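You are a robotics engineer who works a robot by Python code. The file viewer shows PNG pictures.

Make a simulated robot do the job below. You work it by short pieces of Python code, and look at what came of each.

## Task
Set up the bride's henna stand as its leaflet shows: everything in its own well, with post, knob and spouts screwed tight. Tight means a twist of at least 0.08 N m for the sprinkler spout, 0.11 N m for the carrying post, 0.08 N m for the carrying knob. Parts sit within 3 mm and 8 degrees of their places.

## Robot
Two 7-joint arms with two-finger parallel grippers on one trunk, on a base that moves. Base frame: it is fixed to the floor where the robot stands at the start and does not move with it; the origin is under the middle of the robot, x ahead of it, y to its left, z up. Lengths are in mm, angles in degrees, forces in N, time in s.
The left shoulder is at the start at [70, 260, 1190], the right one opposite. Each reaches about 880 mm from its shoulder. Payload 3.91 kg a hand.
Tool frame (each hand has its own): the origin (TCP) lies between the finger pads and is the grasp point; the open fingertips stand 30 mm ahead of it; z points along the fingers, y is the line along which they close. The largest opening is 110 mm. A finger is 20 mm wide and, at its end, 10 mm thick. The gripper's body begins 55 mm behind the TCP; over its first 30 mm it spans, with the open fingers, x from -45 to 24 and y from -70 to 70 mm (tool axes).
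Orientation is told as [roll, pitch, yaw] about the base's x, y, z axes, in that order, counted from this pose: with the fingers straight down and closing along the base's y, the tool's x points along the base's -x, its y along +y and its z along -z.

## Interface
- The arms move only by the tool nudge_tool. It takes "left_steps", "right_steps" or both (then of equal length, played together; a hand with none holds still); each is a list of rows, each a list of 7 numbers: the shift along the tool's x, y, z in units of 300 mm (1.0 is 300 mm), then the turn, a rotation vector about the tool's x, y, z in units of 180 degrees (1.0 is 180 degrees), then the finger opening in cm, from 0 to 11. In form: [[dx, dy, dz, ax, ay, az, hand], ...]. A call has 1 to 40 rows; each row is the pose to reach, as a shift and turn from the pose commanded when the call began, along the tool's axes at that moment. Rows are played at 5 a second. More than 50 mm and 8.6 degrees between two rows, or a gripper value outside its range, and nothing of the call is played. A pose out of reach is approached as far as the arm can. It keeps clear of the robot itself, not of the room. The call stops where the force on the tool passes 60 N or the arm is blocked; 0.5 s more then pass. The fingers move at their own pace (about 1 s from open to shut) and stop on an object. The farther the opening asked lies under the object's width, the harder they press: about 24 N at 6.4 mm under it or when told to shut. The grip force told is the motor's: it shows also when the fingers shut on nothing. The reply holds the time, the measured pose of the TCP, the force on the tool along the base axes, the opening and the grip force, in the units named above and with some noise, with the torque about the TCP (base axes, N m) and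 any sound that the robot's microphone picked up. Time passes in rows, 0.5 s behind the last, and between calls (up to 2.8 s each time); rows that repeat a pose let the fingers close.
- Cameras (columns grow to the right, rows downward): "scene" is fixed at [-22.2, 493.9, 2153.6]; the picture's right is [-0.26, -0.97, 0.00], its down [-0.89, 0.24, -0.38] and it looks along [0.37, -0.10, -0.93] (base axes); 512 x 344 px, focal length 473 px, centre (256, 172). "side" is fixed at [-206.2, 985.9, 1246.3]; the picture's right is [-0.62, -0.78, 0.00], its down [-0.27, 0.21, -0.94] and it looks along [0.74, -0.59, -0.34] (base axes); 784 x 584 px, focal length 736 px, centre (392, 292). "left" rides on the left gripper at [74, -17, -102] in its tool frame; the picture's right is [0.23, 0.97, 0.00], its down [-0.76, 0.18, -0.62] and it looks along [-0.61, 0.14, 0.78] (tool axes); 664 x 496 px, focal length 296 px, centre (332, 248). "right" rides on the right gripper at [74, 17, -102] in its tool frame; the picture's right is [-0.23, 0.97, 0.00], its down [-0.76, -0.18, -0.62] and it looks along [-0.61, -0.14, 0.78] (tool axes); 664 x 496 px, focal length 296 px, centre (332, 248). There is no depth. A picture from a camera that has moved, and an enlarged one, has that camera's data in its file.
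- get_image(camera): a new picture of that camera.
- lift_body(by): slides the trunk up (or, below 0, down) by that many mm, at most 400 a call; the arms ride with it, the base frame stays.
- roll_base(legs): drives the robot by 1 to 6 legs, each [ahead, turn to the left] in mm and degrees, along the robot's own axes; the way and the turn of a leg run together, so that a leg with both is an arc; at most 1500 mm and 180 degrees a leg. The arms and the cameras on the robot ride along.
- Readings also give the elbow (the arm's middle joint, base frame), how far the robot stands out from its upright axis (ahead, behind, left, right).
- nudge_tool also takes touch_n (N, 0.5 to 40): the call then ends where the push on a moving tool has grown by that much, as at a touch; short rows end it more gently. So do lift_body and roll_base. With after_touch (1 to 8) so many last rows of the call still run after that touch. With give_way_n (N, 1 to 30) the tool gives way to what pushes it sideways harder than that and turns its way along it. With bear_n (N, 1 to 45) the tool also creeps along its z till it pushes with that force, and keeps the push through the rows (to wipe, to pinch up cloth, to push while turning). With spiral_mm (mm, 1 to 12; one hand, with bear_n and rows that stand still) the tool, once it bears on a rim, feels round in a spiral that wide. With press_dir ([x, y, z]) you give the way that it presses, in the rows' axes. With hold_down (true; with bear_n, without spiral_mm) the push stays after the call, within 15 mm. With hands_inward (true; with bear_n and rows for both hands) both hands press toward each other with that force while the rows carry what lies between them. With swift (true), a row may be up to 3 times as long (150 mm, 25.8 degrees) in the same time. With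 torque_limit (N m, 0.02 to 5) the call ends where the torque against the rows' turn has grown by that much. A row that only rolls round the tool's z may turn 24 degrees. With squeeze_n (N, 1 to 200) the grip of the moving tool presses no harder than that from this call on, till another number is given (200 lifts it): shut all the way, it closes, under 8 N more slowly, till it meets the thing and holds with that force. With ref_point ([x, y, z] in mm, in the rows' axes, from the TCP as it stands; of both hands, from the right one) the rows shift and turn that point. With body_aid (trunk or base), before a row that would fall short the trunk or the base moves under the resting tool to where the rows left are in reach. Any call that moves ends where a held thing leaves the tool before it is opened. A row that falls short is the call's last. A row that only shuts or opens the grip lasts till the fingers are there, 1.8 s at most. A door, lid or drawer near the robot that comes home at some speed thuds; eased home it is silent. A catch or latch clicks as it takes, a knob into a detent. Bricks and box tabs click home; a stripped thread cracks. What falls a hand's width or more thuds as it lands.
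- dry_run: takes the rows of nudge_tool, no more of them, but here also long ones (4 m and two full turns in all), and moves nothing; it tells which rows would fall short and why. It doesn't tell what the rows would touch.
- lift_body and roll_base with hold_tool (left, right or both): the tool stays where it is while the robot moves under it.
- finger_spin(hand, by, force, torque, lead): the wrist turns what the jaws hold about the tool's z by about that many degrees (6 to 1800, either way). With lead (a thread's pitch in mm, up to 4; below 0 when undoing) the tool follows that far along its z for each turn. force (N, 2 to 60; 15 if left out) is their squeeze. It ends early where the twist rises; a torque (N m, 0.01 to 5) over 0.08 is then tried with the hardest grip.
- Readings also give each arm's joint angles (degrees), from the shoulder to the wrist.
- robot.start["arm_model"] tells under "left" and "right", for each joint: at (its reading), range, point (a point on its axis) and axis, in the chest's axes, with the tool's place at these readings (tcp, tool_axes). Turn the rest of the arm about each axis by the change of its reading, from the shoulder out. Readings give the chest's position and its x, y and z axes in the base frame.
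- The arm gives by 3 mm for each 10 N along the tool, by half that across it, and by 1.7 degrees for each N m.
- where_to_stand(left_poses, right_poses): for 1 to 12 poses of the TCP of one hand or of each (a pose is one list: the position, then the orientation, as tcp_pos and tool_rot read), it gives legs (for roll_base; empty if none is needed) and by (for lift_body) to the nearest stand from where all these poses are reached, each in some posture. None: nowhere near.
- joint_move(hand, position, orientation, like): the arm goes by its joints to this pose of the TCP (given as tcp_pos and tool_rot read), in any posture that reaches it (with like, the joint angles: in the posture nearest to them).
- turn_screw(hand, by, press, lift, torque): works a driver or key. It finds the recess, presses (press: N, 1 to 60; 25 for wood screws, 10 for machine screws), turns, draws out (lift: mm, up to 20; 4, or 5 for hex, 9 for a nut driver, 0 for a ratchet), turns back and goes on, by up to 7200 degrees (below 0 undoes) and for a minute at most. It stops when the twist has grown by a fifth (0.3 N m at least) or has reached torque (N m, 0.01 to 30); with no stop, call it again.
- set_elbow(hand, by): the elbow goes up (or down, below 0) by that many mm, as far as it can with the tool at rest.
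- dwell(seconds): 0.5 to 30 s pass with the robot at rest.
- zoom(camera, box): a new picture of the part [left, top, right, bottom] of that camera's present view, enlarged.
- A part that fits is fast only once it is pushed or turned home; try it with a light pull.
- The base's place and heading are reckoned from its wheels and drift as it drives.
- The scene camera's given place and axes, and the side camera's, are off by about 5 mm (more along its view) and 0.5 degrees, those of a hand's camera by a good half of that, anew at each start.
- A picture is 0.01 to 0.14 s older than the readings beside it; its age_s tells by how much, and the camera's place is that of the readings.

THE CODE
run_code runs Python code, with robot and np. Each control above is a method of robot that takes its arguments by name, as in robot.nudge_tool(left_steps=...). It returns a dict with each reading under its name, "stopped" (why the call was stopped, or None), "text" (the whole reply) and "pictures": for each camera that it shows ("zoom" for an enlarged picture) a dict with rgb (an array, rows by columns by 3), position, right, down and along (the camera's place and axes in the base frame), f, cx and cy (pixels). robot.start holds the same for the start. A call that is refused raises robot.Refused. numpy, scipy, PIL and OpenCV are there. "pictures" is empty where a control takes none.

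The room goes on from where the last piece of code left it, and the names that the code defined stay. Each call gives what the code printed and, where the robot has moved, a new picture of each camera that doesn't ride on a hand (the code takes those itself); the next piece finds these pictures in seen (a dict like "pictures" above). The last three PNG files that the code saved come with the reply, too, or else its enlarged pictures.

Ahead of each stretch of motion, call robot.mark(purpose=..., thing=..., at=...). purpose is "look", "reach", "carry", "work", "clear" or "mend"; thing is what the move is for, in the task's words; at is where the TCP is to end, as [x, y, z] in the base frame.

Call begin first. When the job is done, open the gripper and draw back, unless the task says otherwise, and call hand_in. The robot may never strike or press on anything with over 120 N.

Request:
begin()

```text
The code runs in /workdir/runs/start0.
t: 0.0
left_tcp_pos: [329.7, 503.1, 1116.1]
left_tool_rot: [0.0, 0.0, 0.0]
left_wrist_force: [0.0, 1.1, -0.5]
left_moment: [0.0, 0.01, 0.0]
left_grip_width: 109.8
left_grip_force: 0.2
left_joint angles: [2.1, 126.0, 3.9, 124.5, -72.3, 32.4, 130.2]
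left_elbow: [94.5, 563.5, 1413.9]
right_tcp_pos: [313.6, 43.1, 1156.3]
right_tool_rot: [0.0, 0.0, -0.1]
right_wrist_force: [-0.3, 0.4, -0.4]
right_moment: [-0.04, 0.04, 0.03]
right_grip_width: 109.9
right_grip_force: 0.0
right_joint angles: [132.4, -3.7, -85.0, 113.5, -71.3, 38.7, -144.2]
right_elbow: [345.3, -208.6, 1445.2]
trunk travel left (down, up): [-700.0, 240.0]
robot x, y, heading: [-3.3, -1.9, 0.1]
stands out: [427.0, 284.0, 649.0, 323.0]
chest position: [0.4, 0.4, 1191.1]
chest axes: [[1.0, 0.0, -0.0001], [0.0, 1.0, -0.0003], [0.0001, 0.0003, 1.0]]
at 0 s; pictures: scene, side
```

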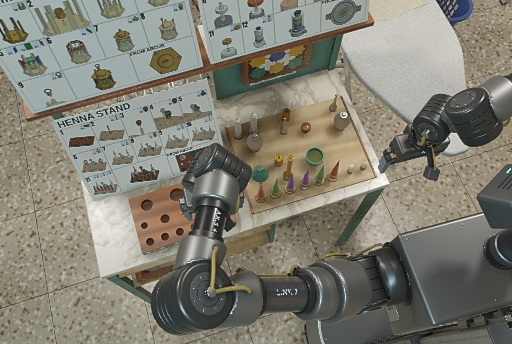

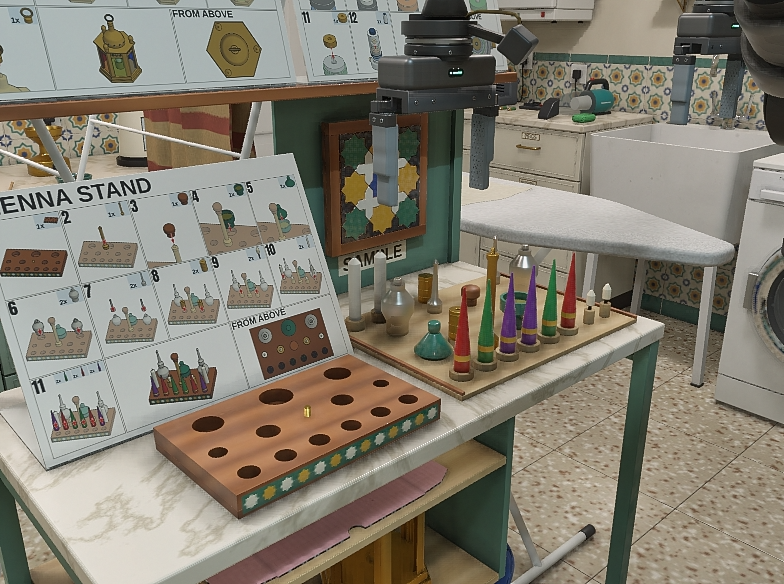

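```python
from PIL import Image
import cv2, json
def save(p,name):
    Image.fromarray(p['rgb']).save(name)
def z(cam,box,name):
    r=robot.zoom(camera=cam,box=box); p=r['pictures']['zoom']; save(p,name); print(name,p['rgb'].shape,p['f'],p['cx'],p['cy']); return p
z('side',[0,140,370,480],'a.png')
z('side',[330,210,650,420],'b.png')
z('scene',[40,70,240,205],'c.png')
print(robot.start.keys())
print(robot.start['arm_model'])
```

```text
a.png (584, 784, 3) 1264.4 673.3 261.1
b.png (584, 784, 3) 1803.4 151.9 235.7
c.png (344, 512, 3) 1204.2 551.6 259.9
dict_keys(['stopped', 'text', 't', 'left_tcp_pos', 'left_tool_rot', 'left_wrist_force', 'left_moment', 'left_grip_width', 'left_grip_force', 'left_joint angles', 'left_elbow', 'right_tcp_pos', 'right_tool_rot', 'right_wrist_force', 'right_moment', 'right_grip_width', 'right_grip_force', 'right_joint angles', 'right_elbow', 'trunk travel left (down, up)', 'robot x, y, heading', 'stands out', 'chest position', 'chest axes', 'pictures', 'arm_model'])
{'left': {'at': [2.13, 125.97, 3.89, 124.46, -72.32, 32.4, 130.21], 'range': [[-66.0, 170.0], [-23.0, 147.0], [-147.0, 147.0], [2.0, 144.0], [-84.0, 84.0], [-115.0, 115.0], [-172.0, 172.0]], 'point': [[69.9, 187.5, 0.1], [69.9, 259.9, 0.1], [67.4, 351.7, 66.8], [92.4, 564.8, 225.2], [302.6, 470.9, 182.3], [329.4, 502.7, 116.8], [329.4, 502.7, 61.8]], 'axis': [[0.0, -1.0, -0.0003], [0.9993, 0.0, 0.0372], [0.0219, -0.8092, -0.5871], [0.0978, 0.5862, -0.8043], [-0.545, -0.6446, -0.5361], [-0.7637, 0.6456, 0.0], [-0.0002, -0.0002, 1.0]], 'slides': [False, False, False, False, False, False, False], 'tcp': [329.5, 502.7, -73.2], 'tool_axes': [[-1.0, 0.0, -0.0002], [0.0, 1.0, 0.0002], [0.0002, 0.0002, -1.0]]}, 'right': {'at': [132.43, -3.71, -85.03, 113.5, -71.32, 38.72, -144.2], 'range':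 [[-66.0, 170.0], [-23.0, 147.0], [-147.0, 147.0], [2.0, 144.0], [-84.0, 84.0], [-115.0, 115.0], [-172.0, 172.0]], 'point': [[69.9, -188.1, 0.0], [69.9, -260.4, 0.0], [153.5, -253.1, 76.5], [345.2, -205.2, 255.5], [274.2, 14.5, 217.0], [313.6, 42.9, 156.5], [313.6, 42.9, 101.5]], 'axis': [[0.0, -1.0, -0.0003], [0.6748, 0.0002, -0.738], [0.7364, 0.0645, 0.6734], [-0.6682, -0.0866, 0.739], [0.6331, 0.4555, 0.6258], [-0.5842, 0.8116, 0.0003], [0.0001, 0.0004, -1.0]], 'slides': [False, False, False, False, False, False, False], 'tcp': [313.6, 43.0, -33.5], 'tool_axes': [[-1.0, 0.0009, -0.0001], [0.0009, 1.0, 0.0004], [0.0001, 0.0004, -1.0]]}}
at 0 s; pictures: a.png, b.png, c.png
```

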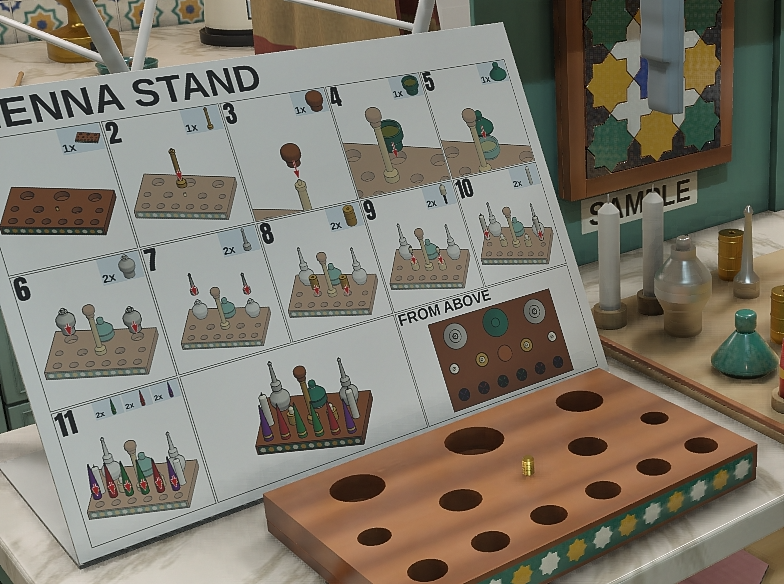

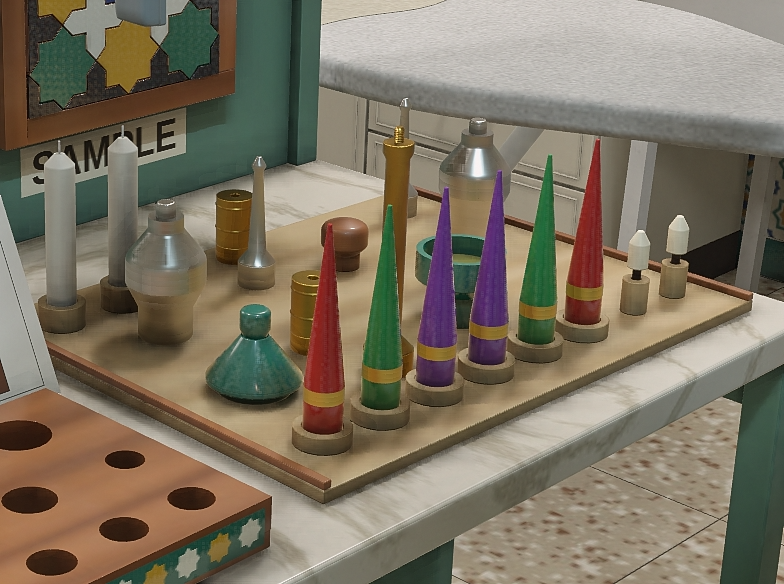

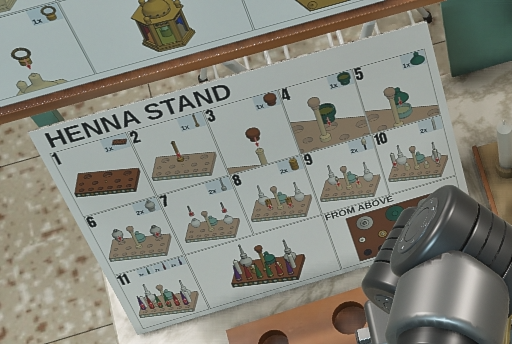

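```python
z('side',[0,195,160,315],'a.png')
z('side',[150,165,320,292],'b.png')
z('side',[130,290,350,420],'c.png')
```

```text
a.png (584, 784, 3) 3582.4 1907.7 472.1
b.png (584, 784, 3) 3384.9 1114.0 584.0
c.png (584, 784, 3) 2623.2 933.7 67.5
at 0 s; pictures: a.png, b.png, c.png
```

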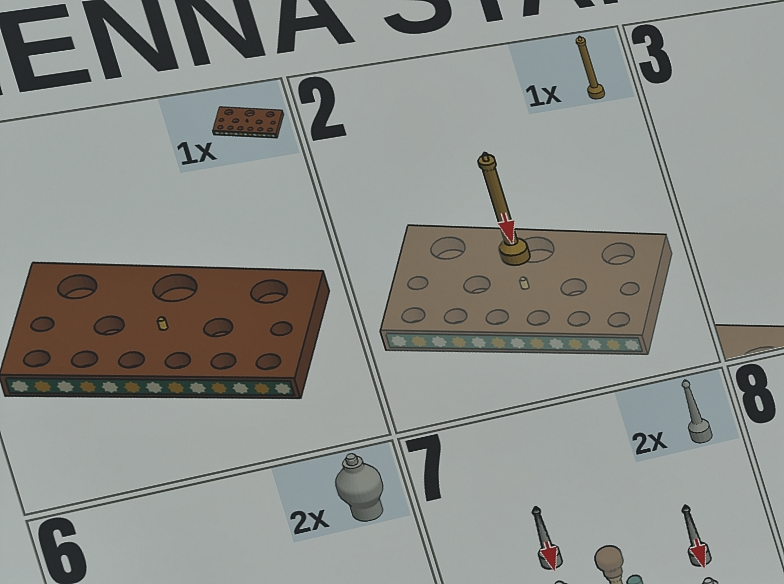

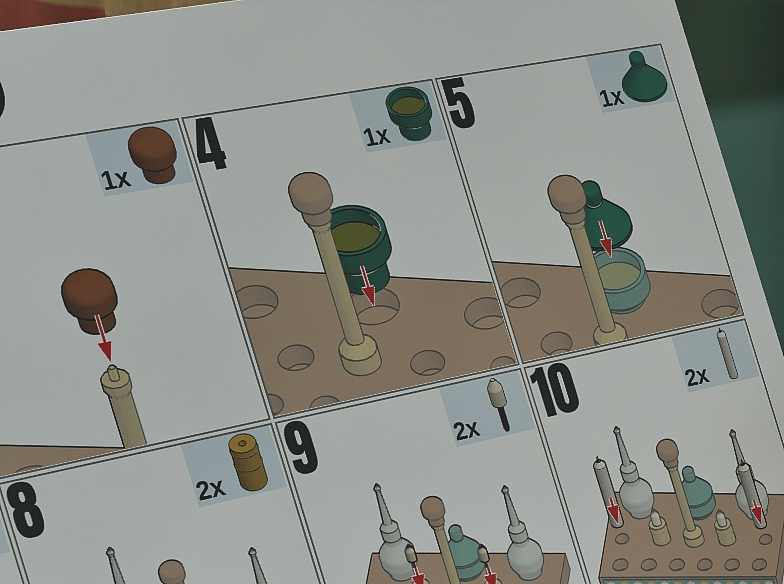

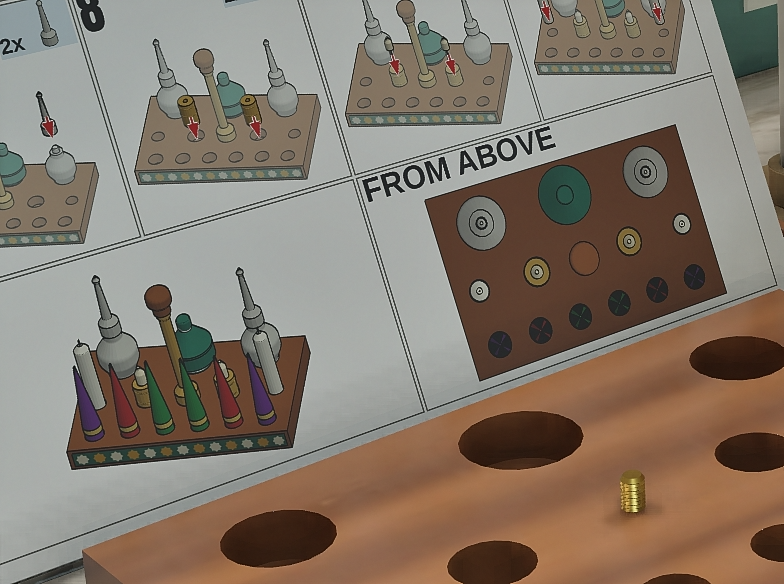

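```python
pl=robot.get_image(camera='left')['pictures']['left']; save(pl,'l.png')
pr=robot.get_image(camera='right')['pictures']['right']; save(pr,'r.png')
z('scene',[210,80,390,220],'c.png')
print({k:v for k,v in pl.items() if k!='rgb'})
```

```text
c.png (344, 512, 3) 1161.2 147.9 226.1
{'position': array([ 256.1,  487.2, 1220.4]), 'right': array([-2.260e-01,  9.741e-01, -6.000e-04]), 'down': array([0.7612, 0.1769, 0.6239]), 'along': array([ 0.6079,  0.1405, -0.7815]), 'f': 296.3, 'cx': 332.0, 'cy': 248.0, 'age_s': 0.12}
at 0 s; pictures: l.png, r.png, c.png
```

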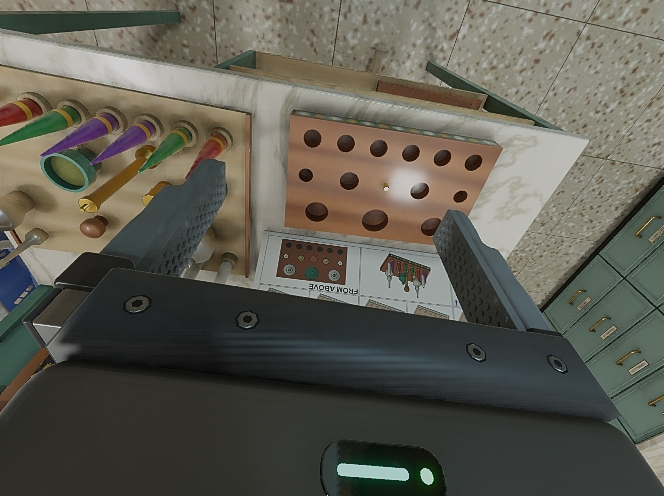

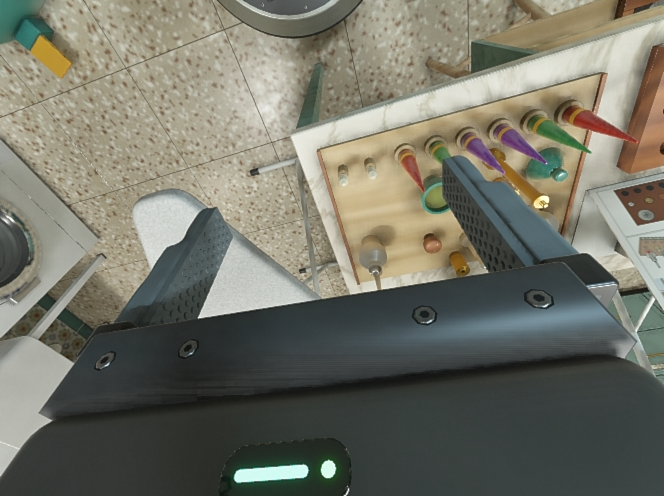

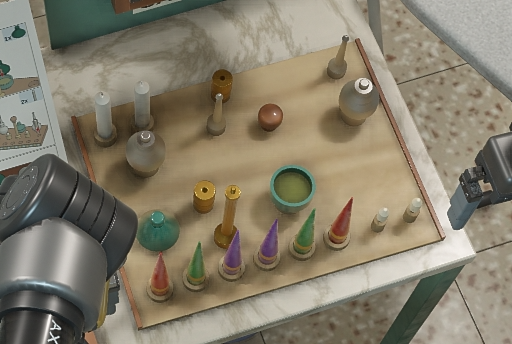

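```python
z('side',[20,360,150,457],'a.png')
z('side',[120,325,250,422],'b.png')
z('side',[220,295,350,392],'c.png')
```

```text
a.png (584, 784, 3) 4431.8 2240.3 -409.4
b.png (584, 784, 3) 4431.8 1638.3 -198.7
c.png (584, 784, 3) 4431.8 1036.2 -18.1
at 0 s; pictures: a.png, b.png, c.png
```

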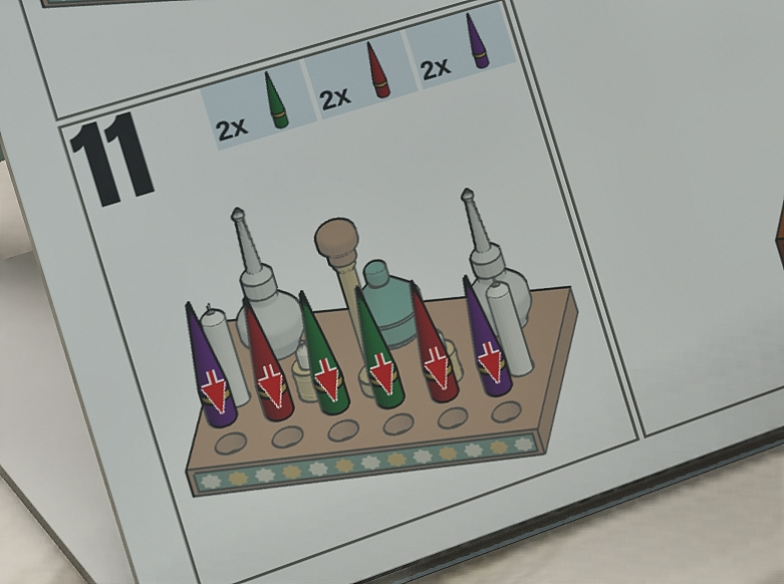

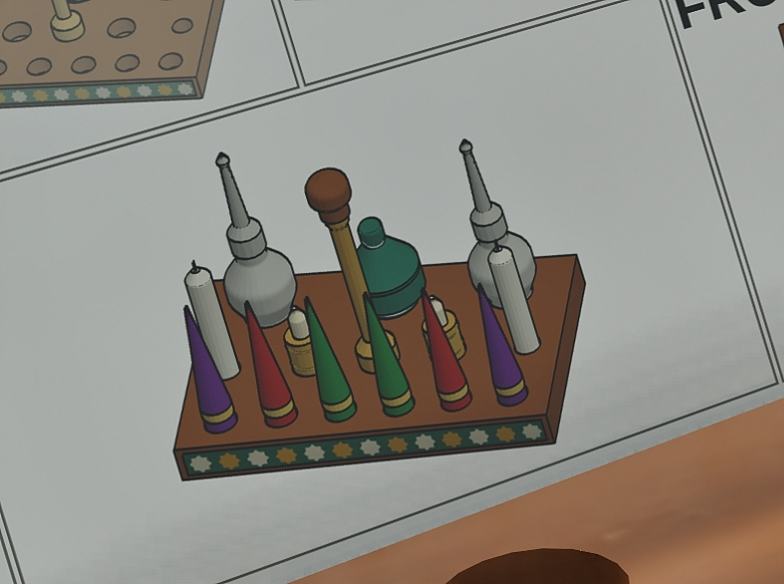

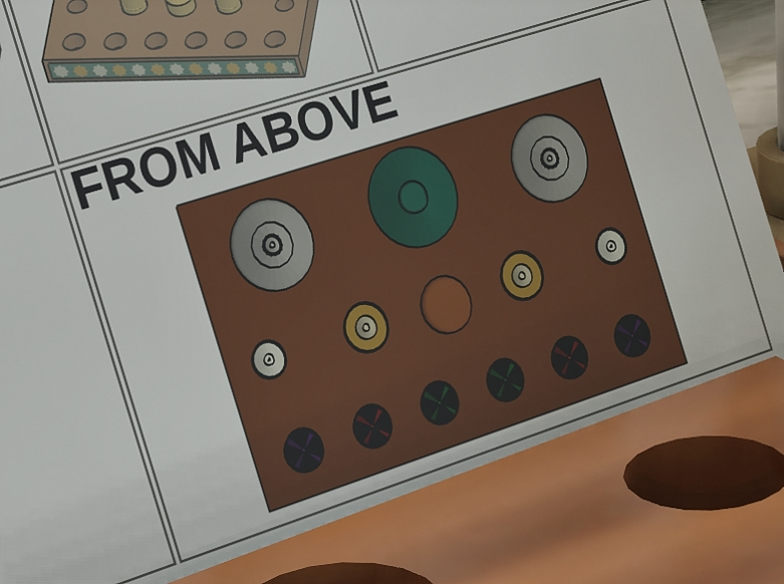

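```python
z('side',[335,240,465,337],'a.png')
z('side',[400,270,530,367],'b.png')
z('side',[480,230,620,335],'c.png')
```

```text
a.png (584, 784, 3) 4431.8 343.8 313.1
b.png (584, 784, 3) 4431.8 -47.5 132.5
c.png (584, 784, 3) 4094.1 -486.8 344.8
at 0 s; pictures: a.png, b.png, c.png
```

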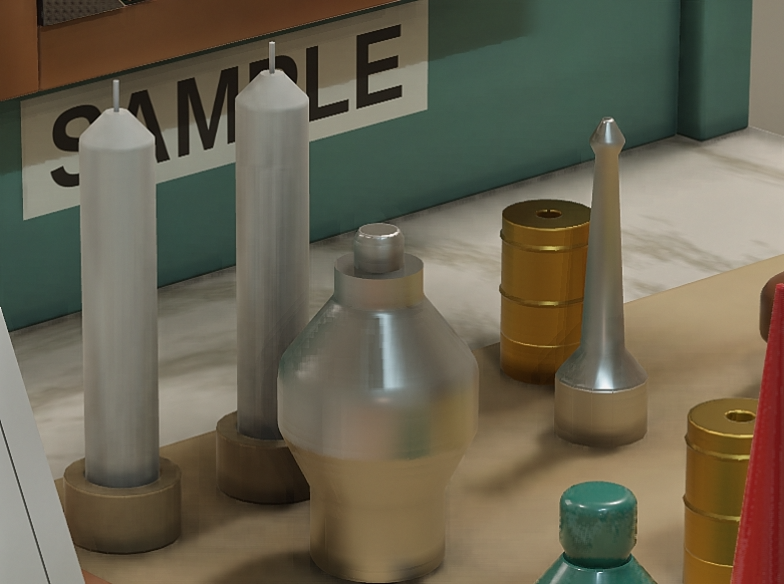

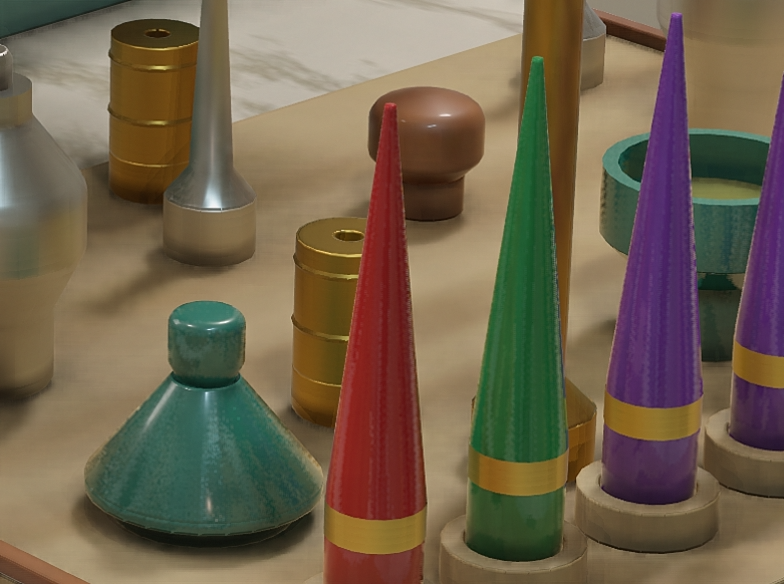

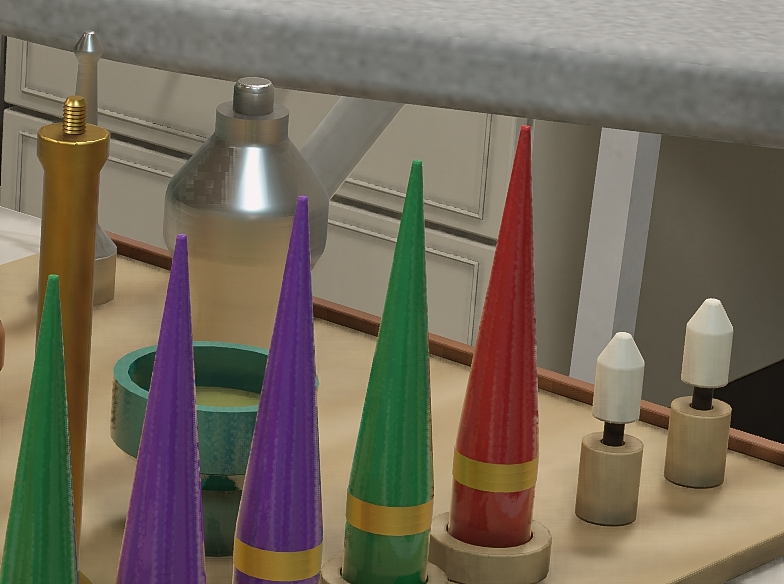

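```python
P={}
def z(cam,box,name,keep=None):
    r=robot.zoom(camera=cam,box=box); p=r['pictures']['zoom']; save(p,name); p['cam']=cam; p['box']=box
    if keep: P[keep]=p
    return p
def ray(p,u,v):
    d=np.array(p['along'])+np.array(p['right'])*(u-p['cx'])/p['f']+np.array(p['down'])*(v-p['cy'])/p['f']
    return np.array(p['position'],float), d/np.linalg.norm(d)
def proj(p,X):
    d=np.asarray(X,float)-np.array(p['position'])
    a=d@np.array(p['along'])
    return np.stack([p['cx']+p['f']*(d@np.array(p['right']))/a, p['cy']+p['f']*(d@np.array(p['down']))/a],-1)
def onz(p,u,v,zz):
    o,d=ray(p,u,v); return o+d*(zz-o[2])/d[2]
def tri(*obs):
    A=np.zeros((3,3));b=np.zeros(3);R=[]
    for p,u,v in obs:
        o,d=ray(p,u,v);M=np.eye(3)-np.outer(d,d);A+=M;b+=M@o;R.append((o,M))
    X=np.linalg.solve(A,b)
    return X,[round(float(np.linalg.norm(M@(X-o))),1) for o,M in R]
z('side',[145,340,455,530],'a.png','side_stand')
z('left',[275,95,515,265],'b.png','left_stand')
z('scene',[115,170,245,260],'c.png','scene_stand')
for k in P: print(k,{a:b for a,b in P[k].items() if a!='rgb'})
```

```text
side_stand {'position': array([-206.2,  985.9, 1246.3]), 'right': array([-0.6233, -0.782 ,  0.    ]), 'down': array([-0.2661,  0.2121, -0.9403]), 'along': array([ 0.7353, -0.5861, -0.3403]), 'f': 1861.6, 'cx': 624.7, 'cy': -69.7, 'age_s': 0.105, 'cam': 'side', 'box': [145, 340, 455, 530]}
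left_stand {'position': array([ 256.1,  487.2, 1220.4]), 'right': array([-2.260e-01,  9.741e-01, -6.000e-04]), 'down': array([0.7612, 0.1769, 0.6239]), 'along': array([ 0.6079,  0.1405, -0.7815]), 'f': 819.8, 'cx': 157.7, 'cy': 436.1, 'age_s': 0.12, 'cam': 'left', 'box': [275, 95, 515, 265]}
scene_stand {'position': array([ -22.2,  493.9, 2153.6]), 'right': array([-0.2618, -0.9651,  0.    ]), 'down': array([-0.8927,  0.2422, -0.38  ]), 'along': array([ 0.3668, -0.0995, -0.925 ]), 'f': 1806.3, 'cx': 546.5, 'cy': 7.6, 'age_s': 0.11, 'cam': 'scene', 'box': [115, 170, 245, 260]}
at 0 s; pictures: a.png, b.png, c.png
```

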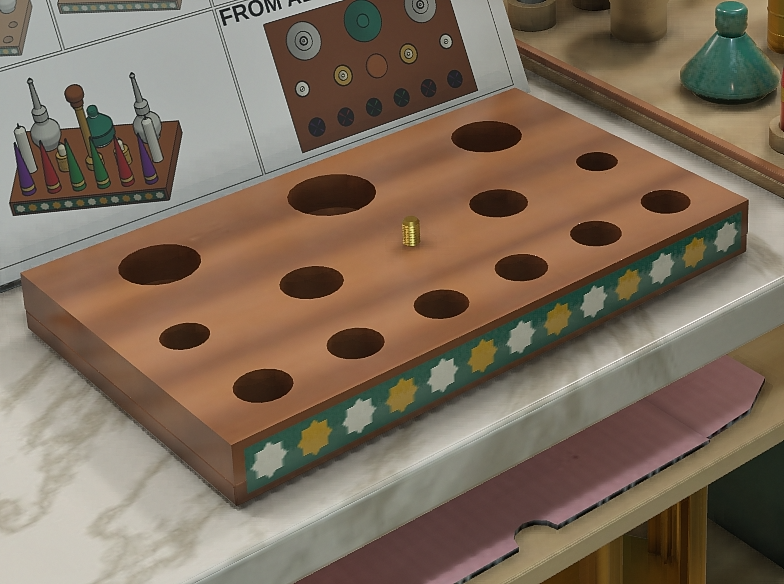

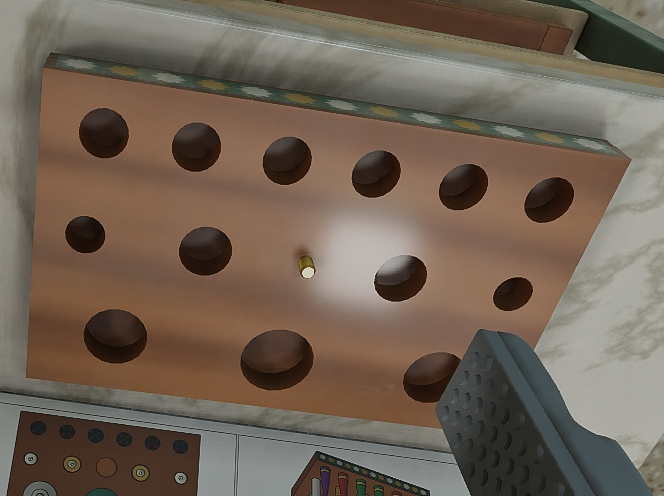

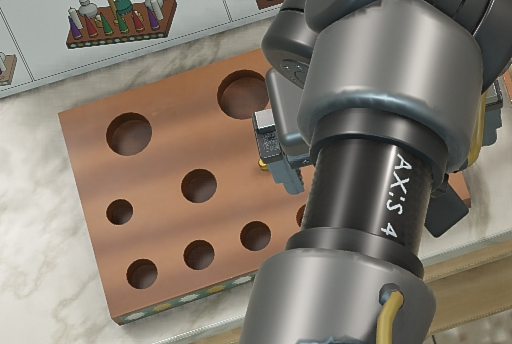

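```python
S,L,C=P['side_stand'],P['left_stand'],P['scene_stand']
hs={'c1':(263,385),'c2':(355,343),'c3':(441,304),'c4':(521,267),'c5':(596,233),'c6':(665,201),
    'candL':(184,336),'kohlL':(311,282),'kohlR':(498,203),'candR':(596,161),'sprL':(159,264),'bowl':(331,195),'sprR':(486,136)}
hl={'c1':(549,199),'c2':(463,186),'c3':(376,173),'c4':(287,160),'c5':(196,146),'c6':(104,132),
    'candL':(512,293),'kohlL':(400,278),'kohlR':(205,250),'candR':(85,234),'bowl':(277,359),'sprR':(115,336)}
hc={'c1':(142,273),'c2':(199,254),'c3':(256,235),'candL':(119,211),'kohlL':(199,186),'sprL':(129,134),'bowl':(243,94)}
for k in hs:
    o=[(S,*hs[k])]
    if k in hl:o.append((L,*hl[k]))
    if k in hc:o.append((C,*hc[k]))
    X,e=tri(*o);print(k,X.round(1),e)
z('scene',[215,85,385,215],'a.png','scene_tray')
z('left',[0,70,260,280],'b.png','left_tray')
z('right',[310,60,650,300],'c.png','right_tray')
```

```text
c1 [371.2 705.2 832.4] [2.5, 5.5, 7.0]
c2 [374.8 661.5 831.8] [2.2, 5.5, 6.9]
c3 [378.4 617.6 831.4] [1.9, 5.8, 7.0]
c4 [378.8 578.2 833.4] [0.8, 0.8]
c5 [382.1 534.4 833.3] [0.8, 0.8]
c6 [385.6 491.  833.5] [0.6, 0.6]
candL [423.  713.5 831.9] [2.3, 5.4, 7.0]
kohlL [427.7 651.7 831.7] [2.1, 5.5, 6.9]
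kohlR [432.6 552.5 833.3] [0.5, 0.5]
candR [437.7 491.2 833.6] [0.6, 0.6]
sprL [489.  692.5 825.1] [2.9, 2.9]
bowl [491.9 604.8 830.7] [1.5, 6.0, 7.1]
sprR [493.  517.6 833.9] [0.5, 0.5]
at 0 s; pictures: a.png, b.png, c.png
```

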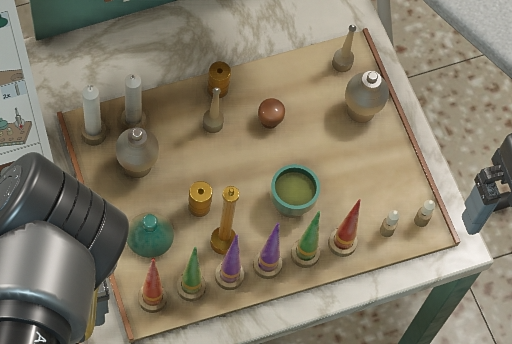

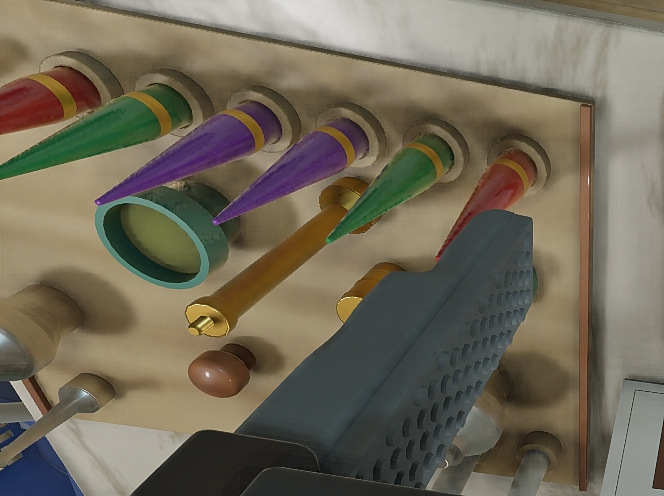

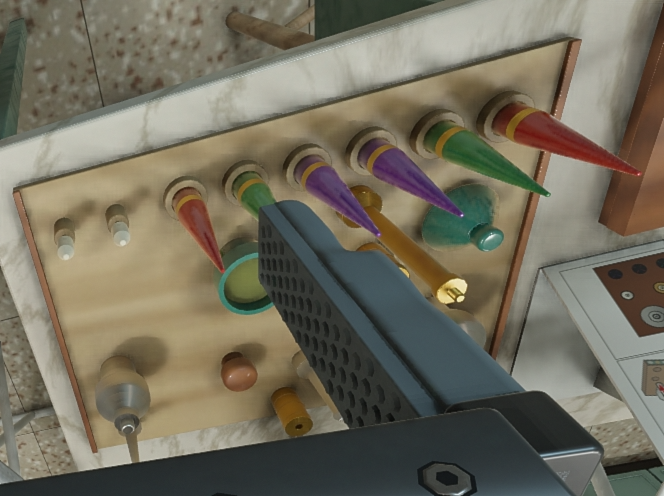

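```python
z('side',[345,0,565,215],'a.png','side_lgrip')
z('side',[640,0,784,140],'b.png','side_rgrip')
z('scene',[365,90,465,190],'c.png','scene_rgrip')
```

```text
at 0 s; pictures: a.png, b.png, c.png
```

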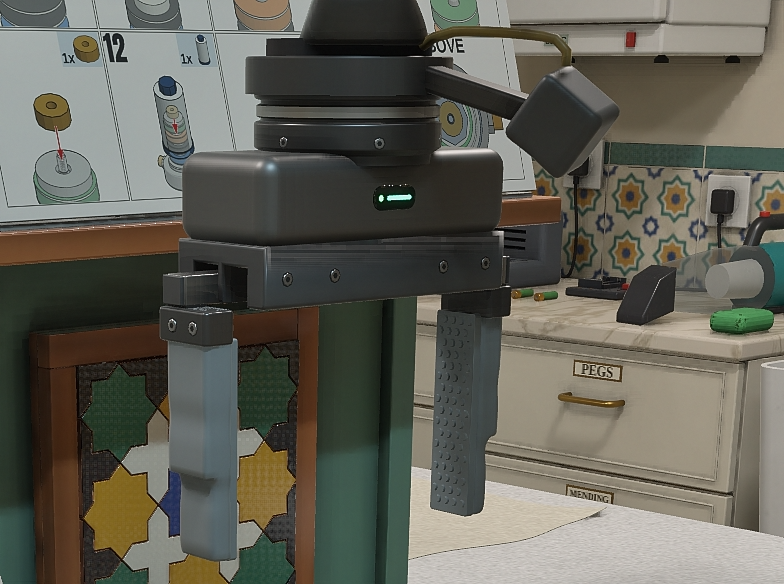

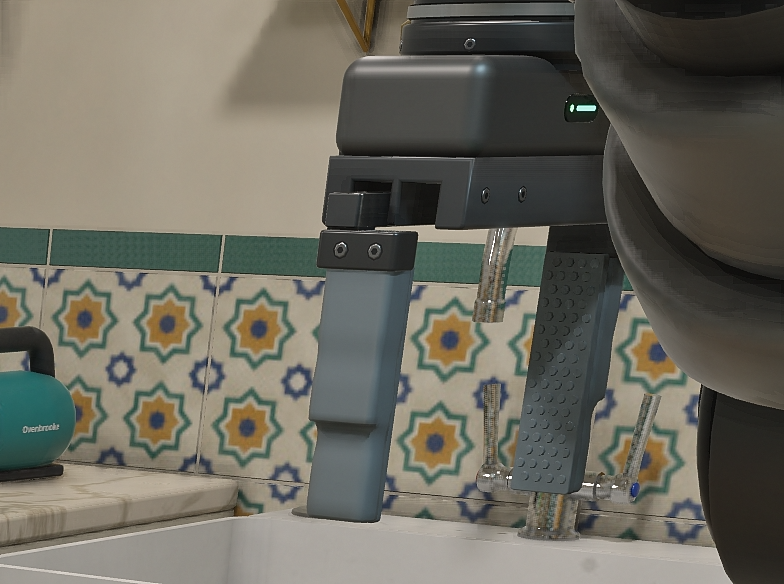

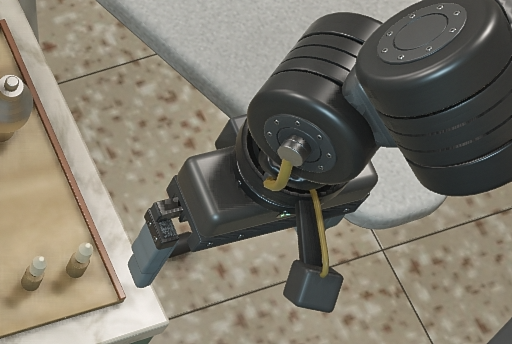

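```python
z('side',[330,210,650,420],'t.png','side_tray')
ST,CT,LT,RT=P['side_tray'],P['scene_tray'],P['left_tray'],P['right_tray']
ps={'red1':(330,224),'green1':(389,205),'pur1':(446,188),'pur2':(499,171),'green2':(549,155),'red2':(598,139),'post':(399,129),'spoutA':(259,157),'spoutB':(404,98),'candA':(59,141),'candB':(122,126),'sprA':(165,201),'sprB':(477,120),'lid':(255,309),'kohlA':(313,274),'kohlB':(234,193),'knob':(344,222),'stickA':(639,230),'stickB':(679,215)}
pc={'red1':(153,259),'green1':(195,247),'pur1':(236,235),'pur2':(277,223),'green2':(318,211),'red2':(359,200),'post':(231,189),'spoutA':(217,89),'spoutB':(353,27),'candA':(90,85),'candB':(132,74),'sprA':(137,133),'sprB':(372,76),'lid':(150,219),'kohlA':(201,191),'kohlB':(219,70),'knob':(271,111),'stickA':(394,212),'stickB':(431,202)}
pL={'green1':(329,241),'pur1':(215,222),'pur2':(98,203),'post':(196,329)}
pR={'red1':(639,173),'green1':(549,194),'pur1':(462,215),'pur2':(378,235),'post':(455,295),'lid':(490,238),'kohlB':(298,428),'sprB':(128,428),'stickA':(123,243),'stickB':(67,257)}
rough={}
for k in ps:
    o=[(ST,*ps[k]),(CT,*pc[k])]
    if k in pL:o.append((LT,*pL[k]))
    if k in pR:o.append((RT,*pR[k]))
    X,e=tri(*o);rough[k]=X;print(k,X.round(1),e)
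import os
os.remove('t.png')
```

```text
red1 [426.2 359.9 932.1] [2.7, 2.5, 2.9]
green1 [428.6 316.1 930.5] [2.6, 4.9, 4.7, 2.8]
pur1 [430.5 269.8 930.3] [2.3, 4.2, 4.1, 2.6]
pur2 [432.7 223.4 930. ] [2.6, 3.8, 3.8, 2.6]
green2 [435.8 174.6 931.3] [2.0, 2.0]
red2 [436.3 128.7 932.3] [2.2, 2.2]
post [473.5 263.7 951.8] [3.5, 4.2, 4.4, 4.2]
spoutA [625.2 229.7 894. ] [3.5, 3.5]
spoutB [662.9  54.  894.9] [4.7, 4.7]
candA [650.4 371.6 925.8] [3.1, 3.1]
candB [651.4 322.6 926.2] [2.9, 2.9]
sprA [595.1 332.6 893.5] [3.6, 3.6]
sprB [593.7  53.5 892.7] [4.9, 3.0, 3.5]
lid [500.8 342.5 855. ] [3.8, 3.6, 5.0]
kohlA [523.9 276.  854.2] [3.1, 3.1]
kohlB [668.7 211.8 852.7] [4.6, 2.9, 2.9]
knob [608.8 165.1 839.3] [4.1, 4.1]
stickA [436.9  75.5 861.5] [3.9, 2.3, 3.2]
stickB [437.8  32.4 862.1] [4.2, 3.3, 3.0]
at 0 s; pictures: 026_zoom.png
```

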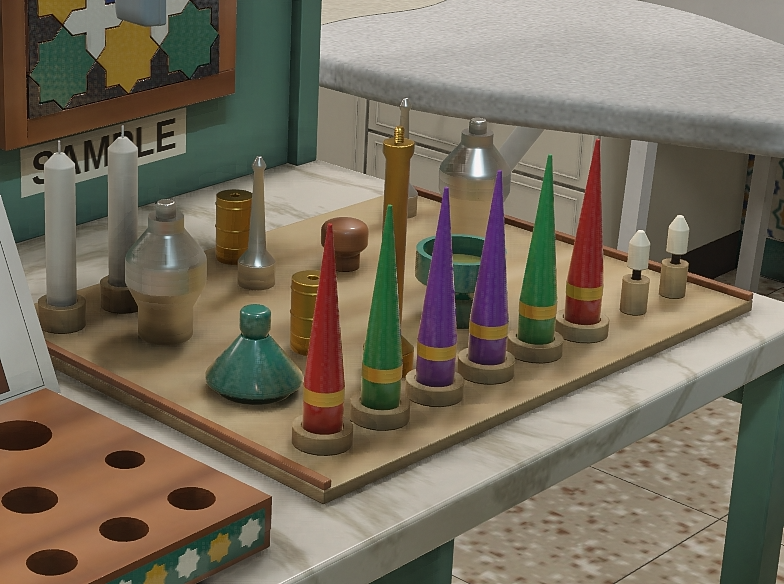

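```python
import time
SZ={'scene':(512,344),'side':(784,584),'left':(664,496),'right':(664,496)}
def hires(cam,box,k=6):
    base=robot.get_image(camera=cam)['pictures'][cam]
    W,H=SZ[cam]; tw,th=W/k,H/k
    l,t,r,b=box
    out=np.zeros((int((b-t)*k),int((r-l)*k),3),np.uint8)
    q={a:base[a] for a in ('position','right','down','along')}
    q['f']=base['f']*k;q['cx']=(base['cx']-l)*k;q['cy']=(base['cy']-t)*k;q['cam']=cam
    nx=int(np.ceil((r-l)/(tw-4)));ny=int(np.ceil((b-t)/(th-4)))
    for i in range(nx):
        for j in range(ny):
            x0=min(max(l-1+i*(tw-4),0),W-tw);y0=min(max(t-1+j*(th-4),0),H-th)
            p=robot.zoom(camera=cam,box=[x0,y0,x0+tw,y0+th])['pictures']['zoom']
            s=q['f']/p['f']
            M=np.array([[s,0,q['cx']-0.5-s*(p['cx']-0.5)],[0,s,q['cy']-0.5-s*(p['cy']-0.5)]])
            w=cv2.warpAffine(p['rgb'],M,(out.shape[1],out.shape[0]),flags=cv2.INTER_LINEAR)
            m=cv2.warpAffine(np.full(p['rgb'].shape[:2],255,np.uint8),M,(out.shape[1],out.shape[0]),flags=cv2.INTER_LINEAR)==255
            out[m]=w[m]
    q['rgb']=out
    return q
t0=time.time()
H0={}
H0['side']=hires('side',[140,150,660,530]);print(time.time()-t0)
H0['scene']=hires('scene',[115,85,400,260]);print(time.time()-t0)
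H0['left']=hires('left',[0,70,520,290]);print(time.time()-t0)
H0['right']=hires('right',[140,60,664,300]);print(time.time()-t0)
save(H0['scene'],'a.png')
```

```text
18.041778326034546
23.896775484085083
33.28252577781677
44.492770195007324
at 0 s; pictures: a.png
```

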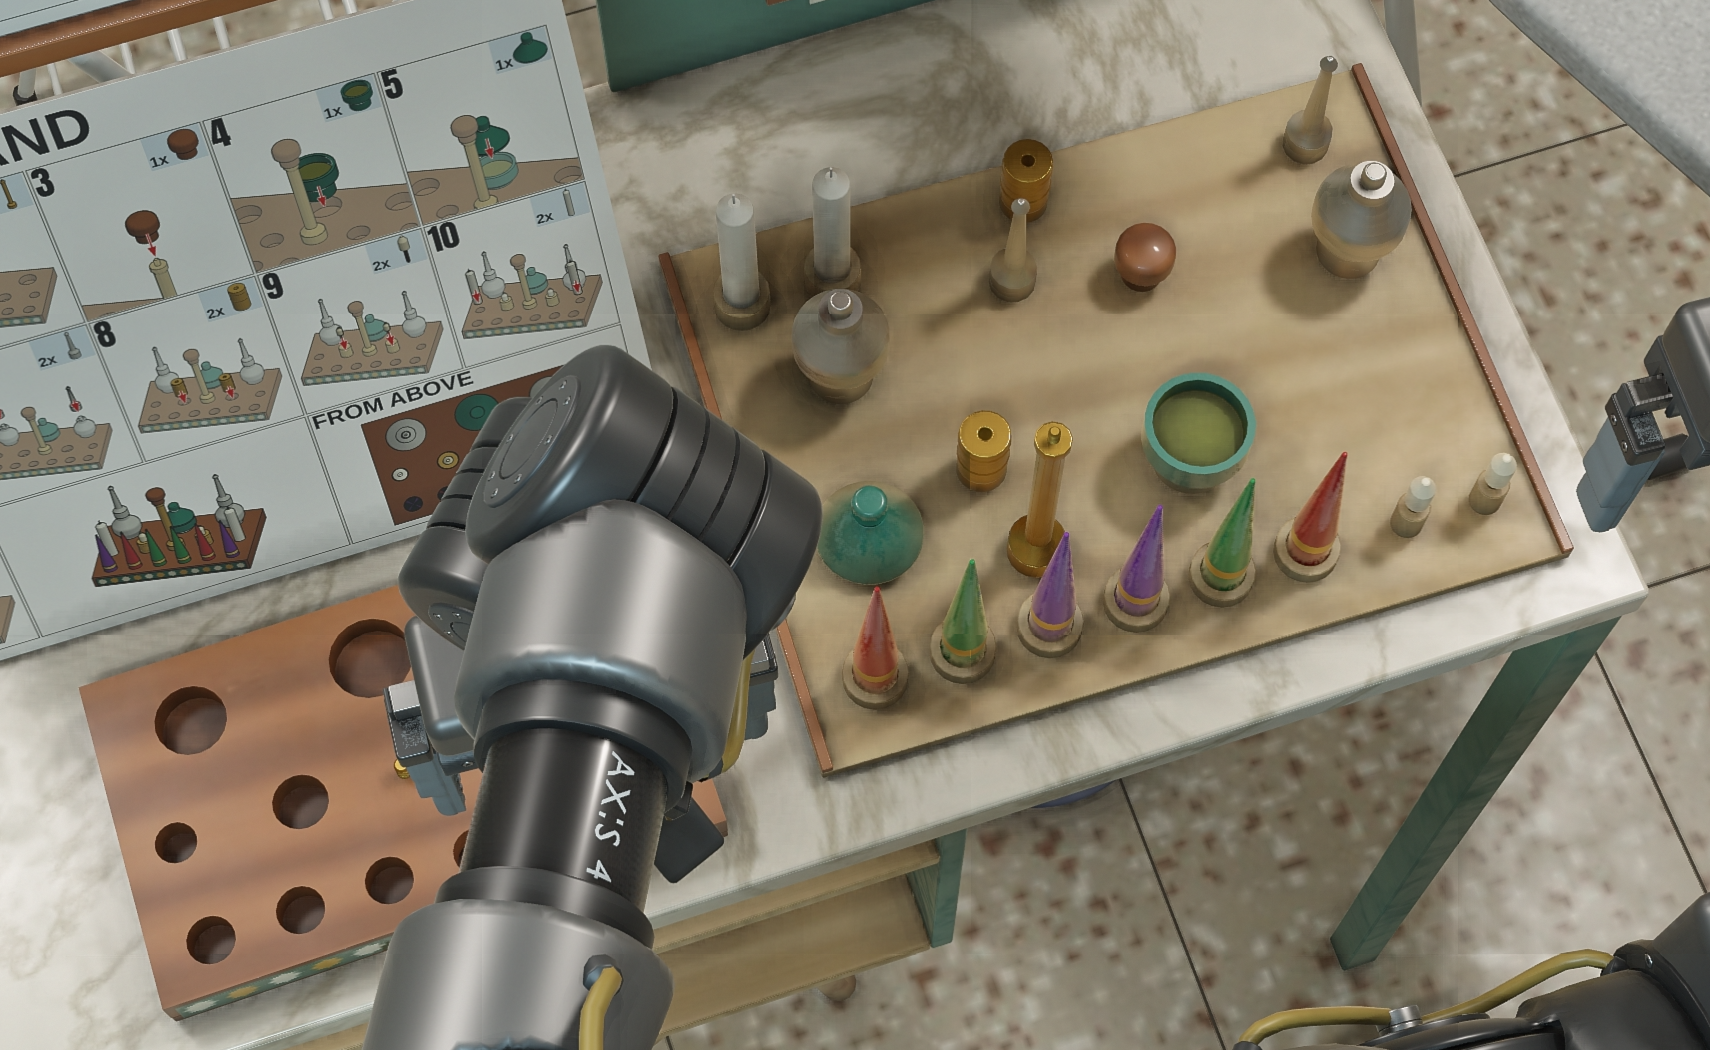

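```python
def crop(p,l,t,r,b,s=1):
    q=dict(p); im=p['rgb'][max(t,0):b,max(l,0):r]
    if s!=1: im=cv2.resize(im,None,fx=s,fy=s,interpolation=cv2.INTER_CUBIC if s>1 else cv2.INTER_AREA)
    q['rgb']=im;q['f']=p['f']*s;q['cx']=(p['cx']-max(l,0))*s;q['cy']=(p['cy']-max(t,0))*s
    return q
for k in H0: print(k,H0[k]['rgb'].shape)
P['s1']=crop(H0['side'],1150,420,3050,1560);save(P['s1'],'a.png')
P['l1']=crop(H0['left'],0,0,1700,1320);save(P['l1'],'b.png')
P['r1']=crop(H0['right'],1000,0,3144,1440);save(P['r1'],'c.png')
```

```text
side (2280, 3120, 3)
scene (1050, 1710, 3)
left (1320, 3120, 3)
right (1440, 3144, 3)
at 0 s; pictures: a.png, b.png
```

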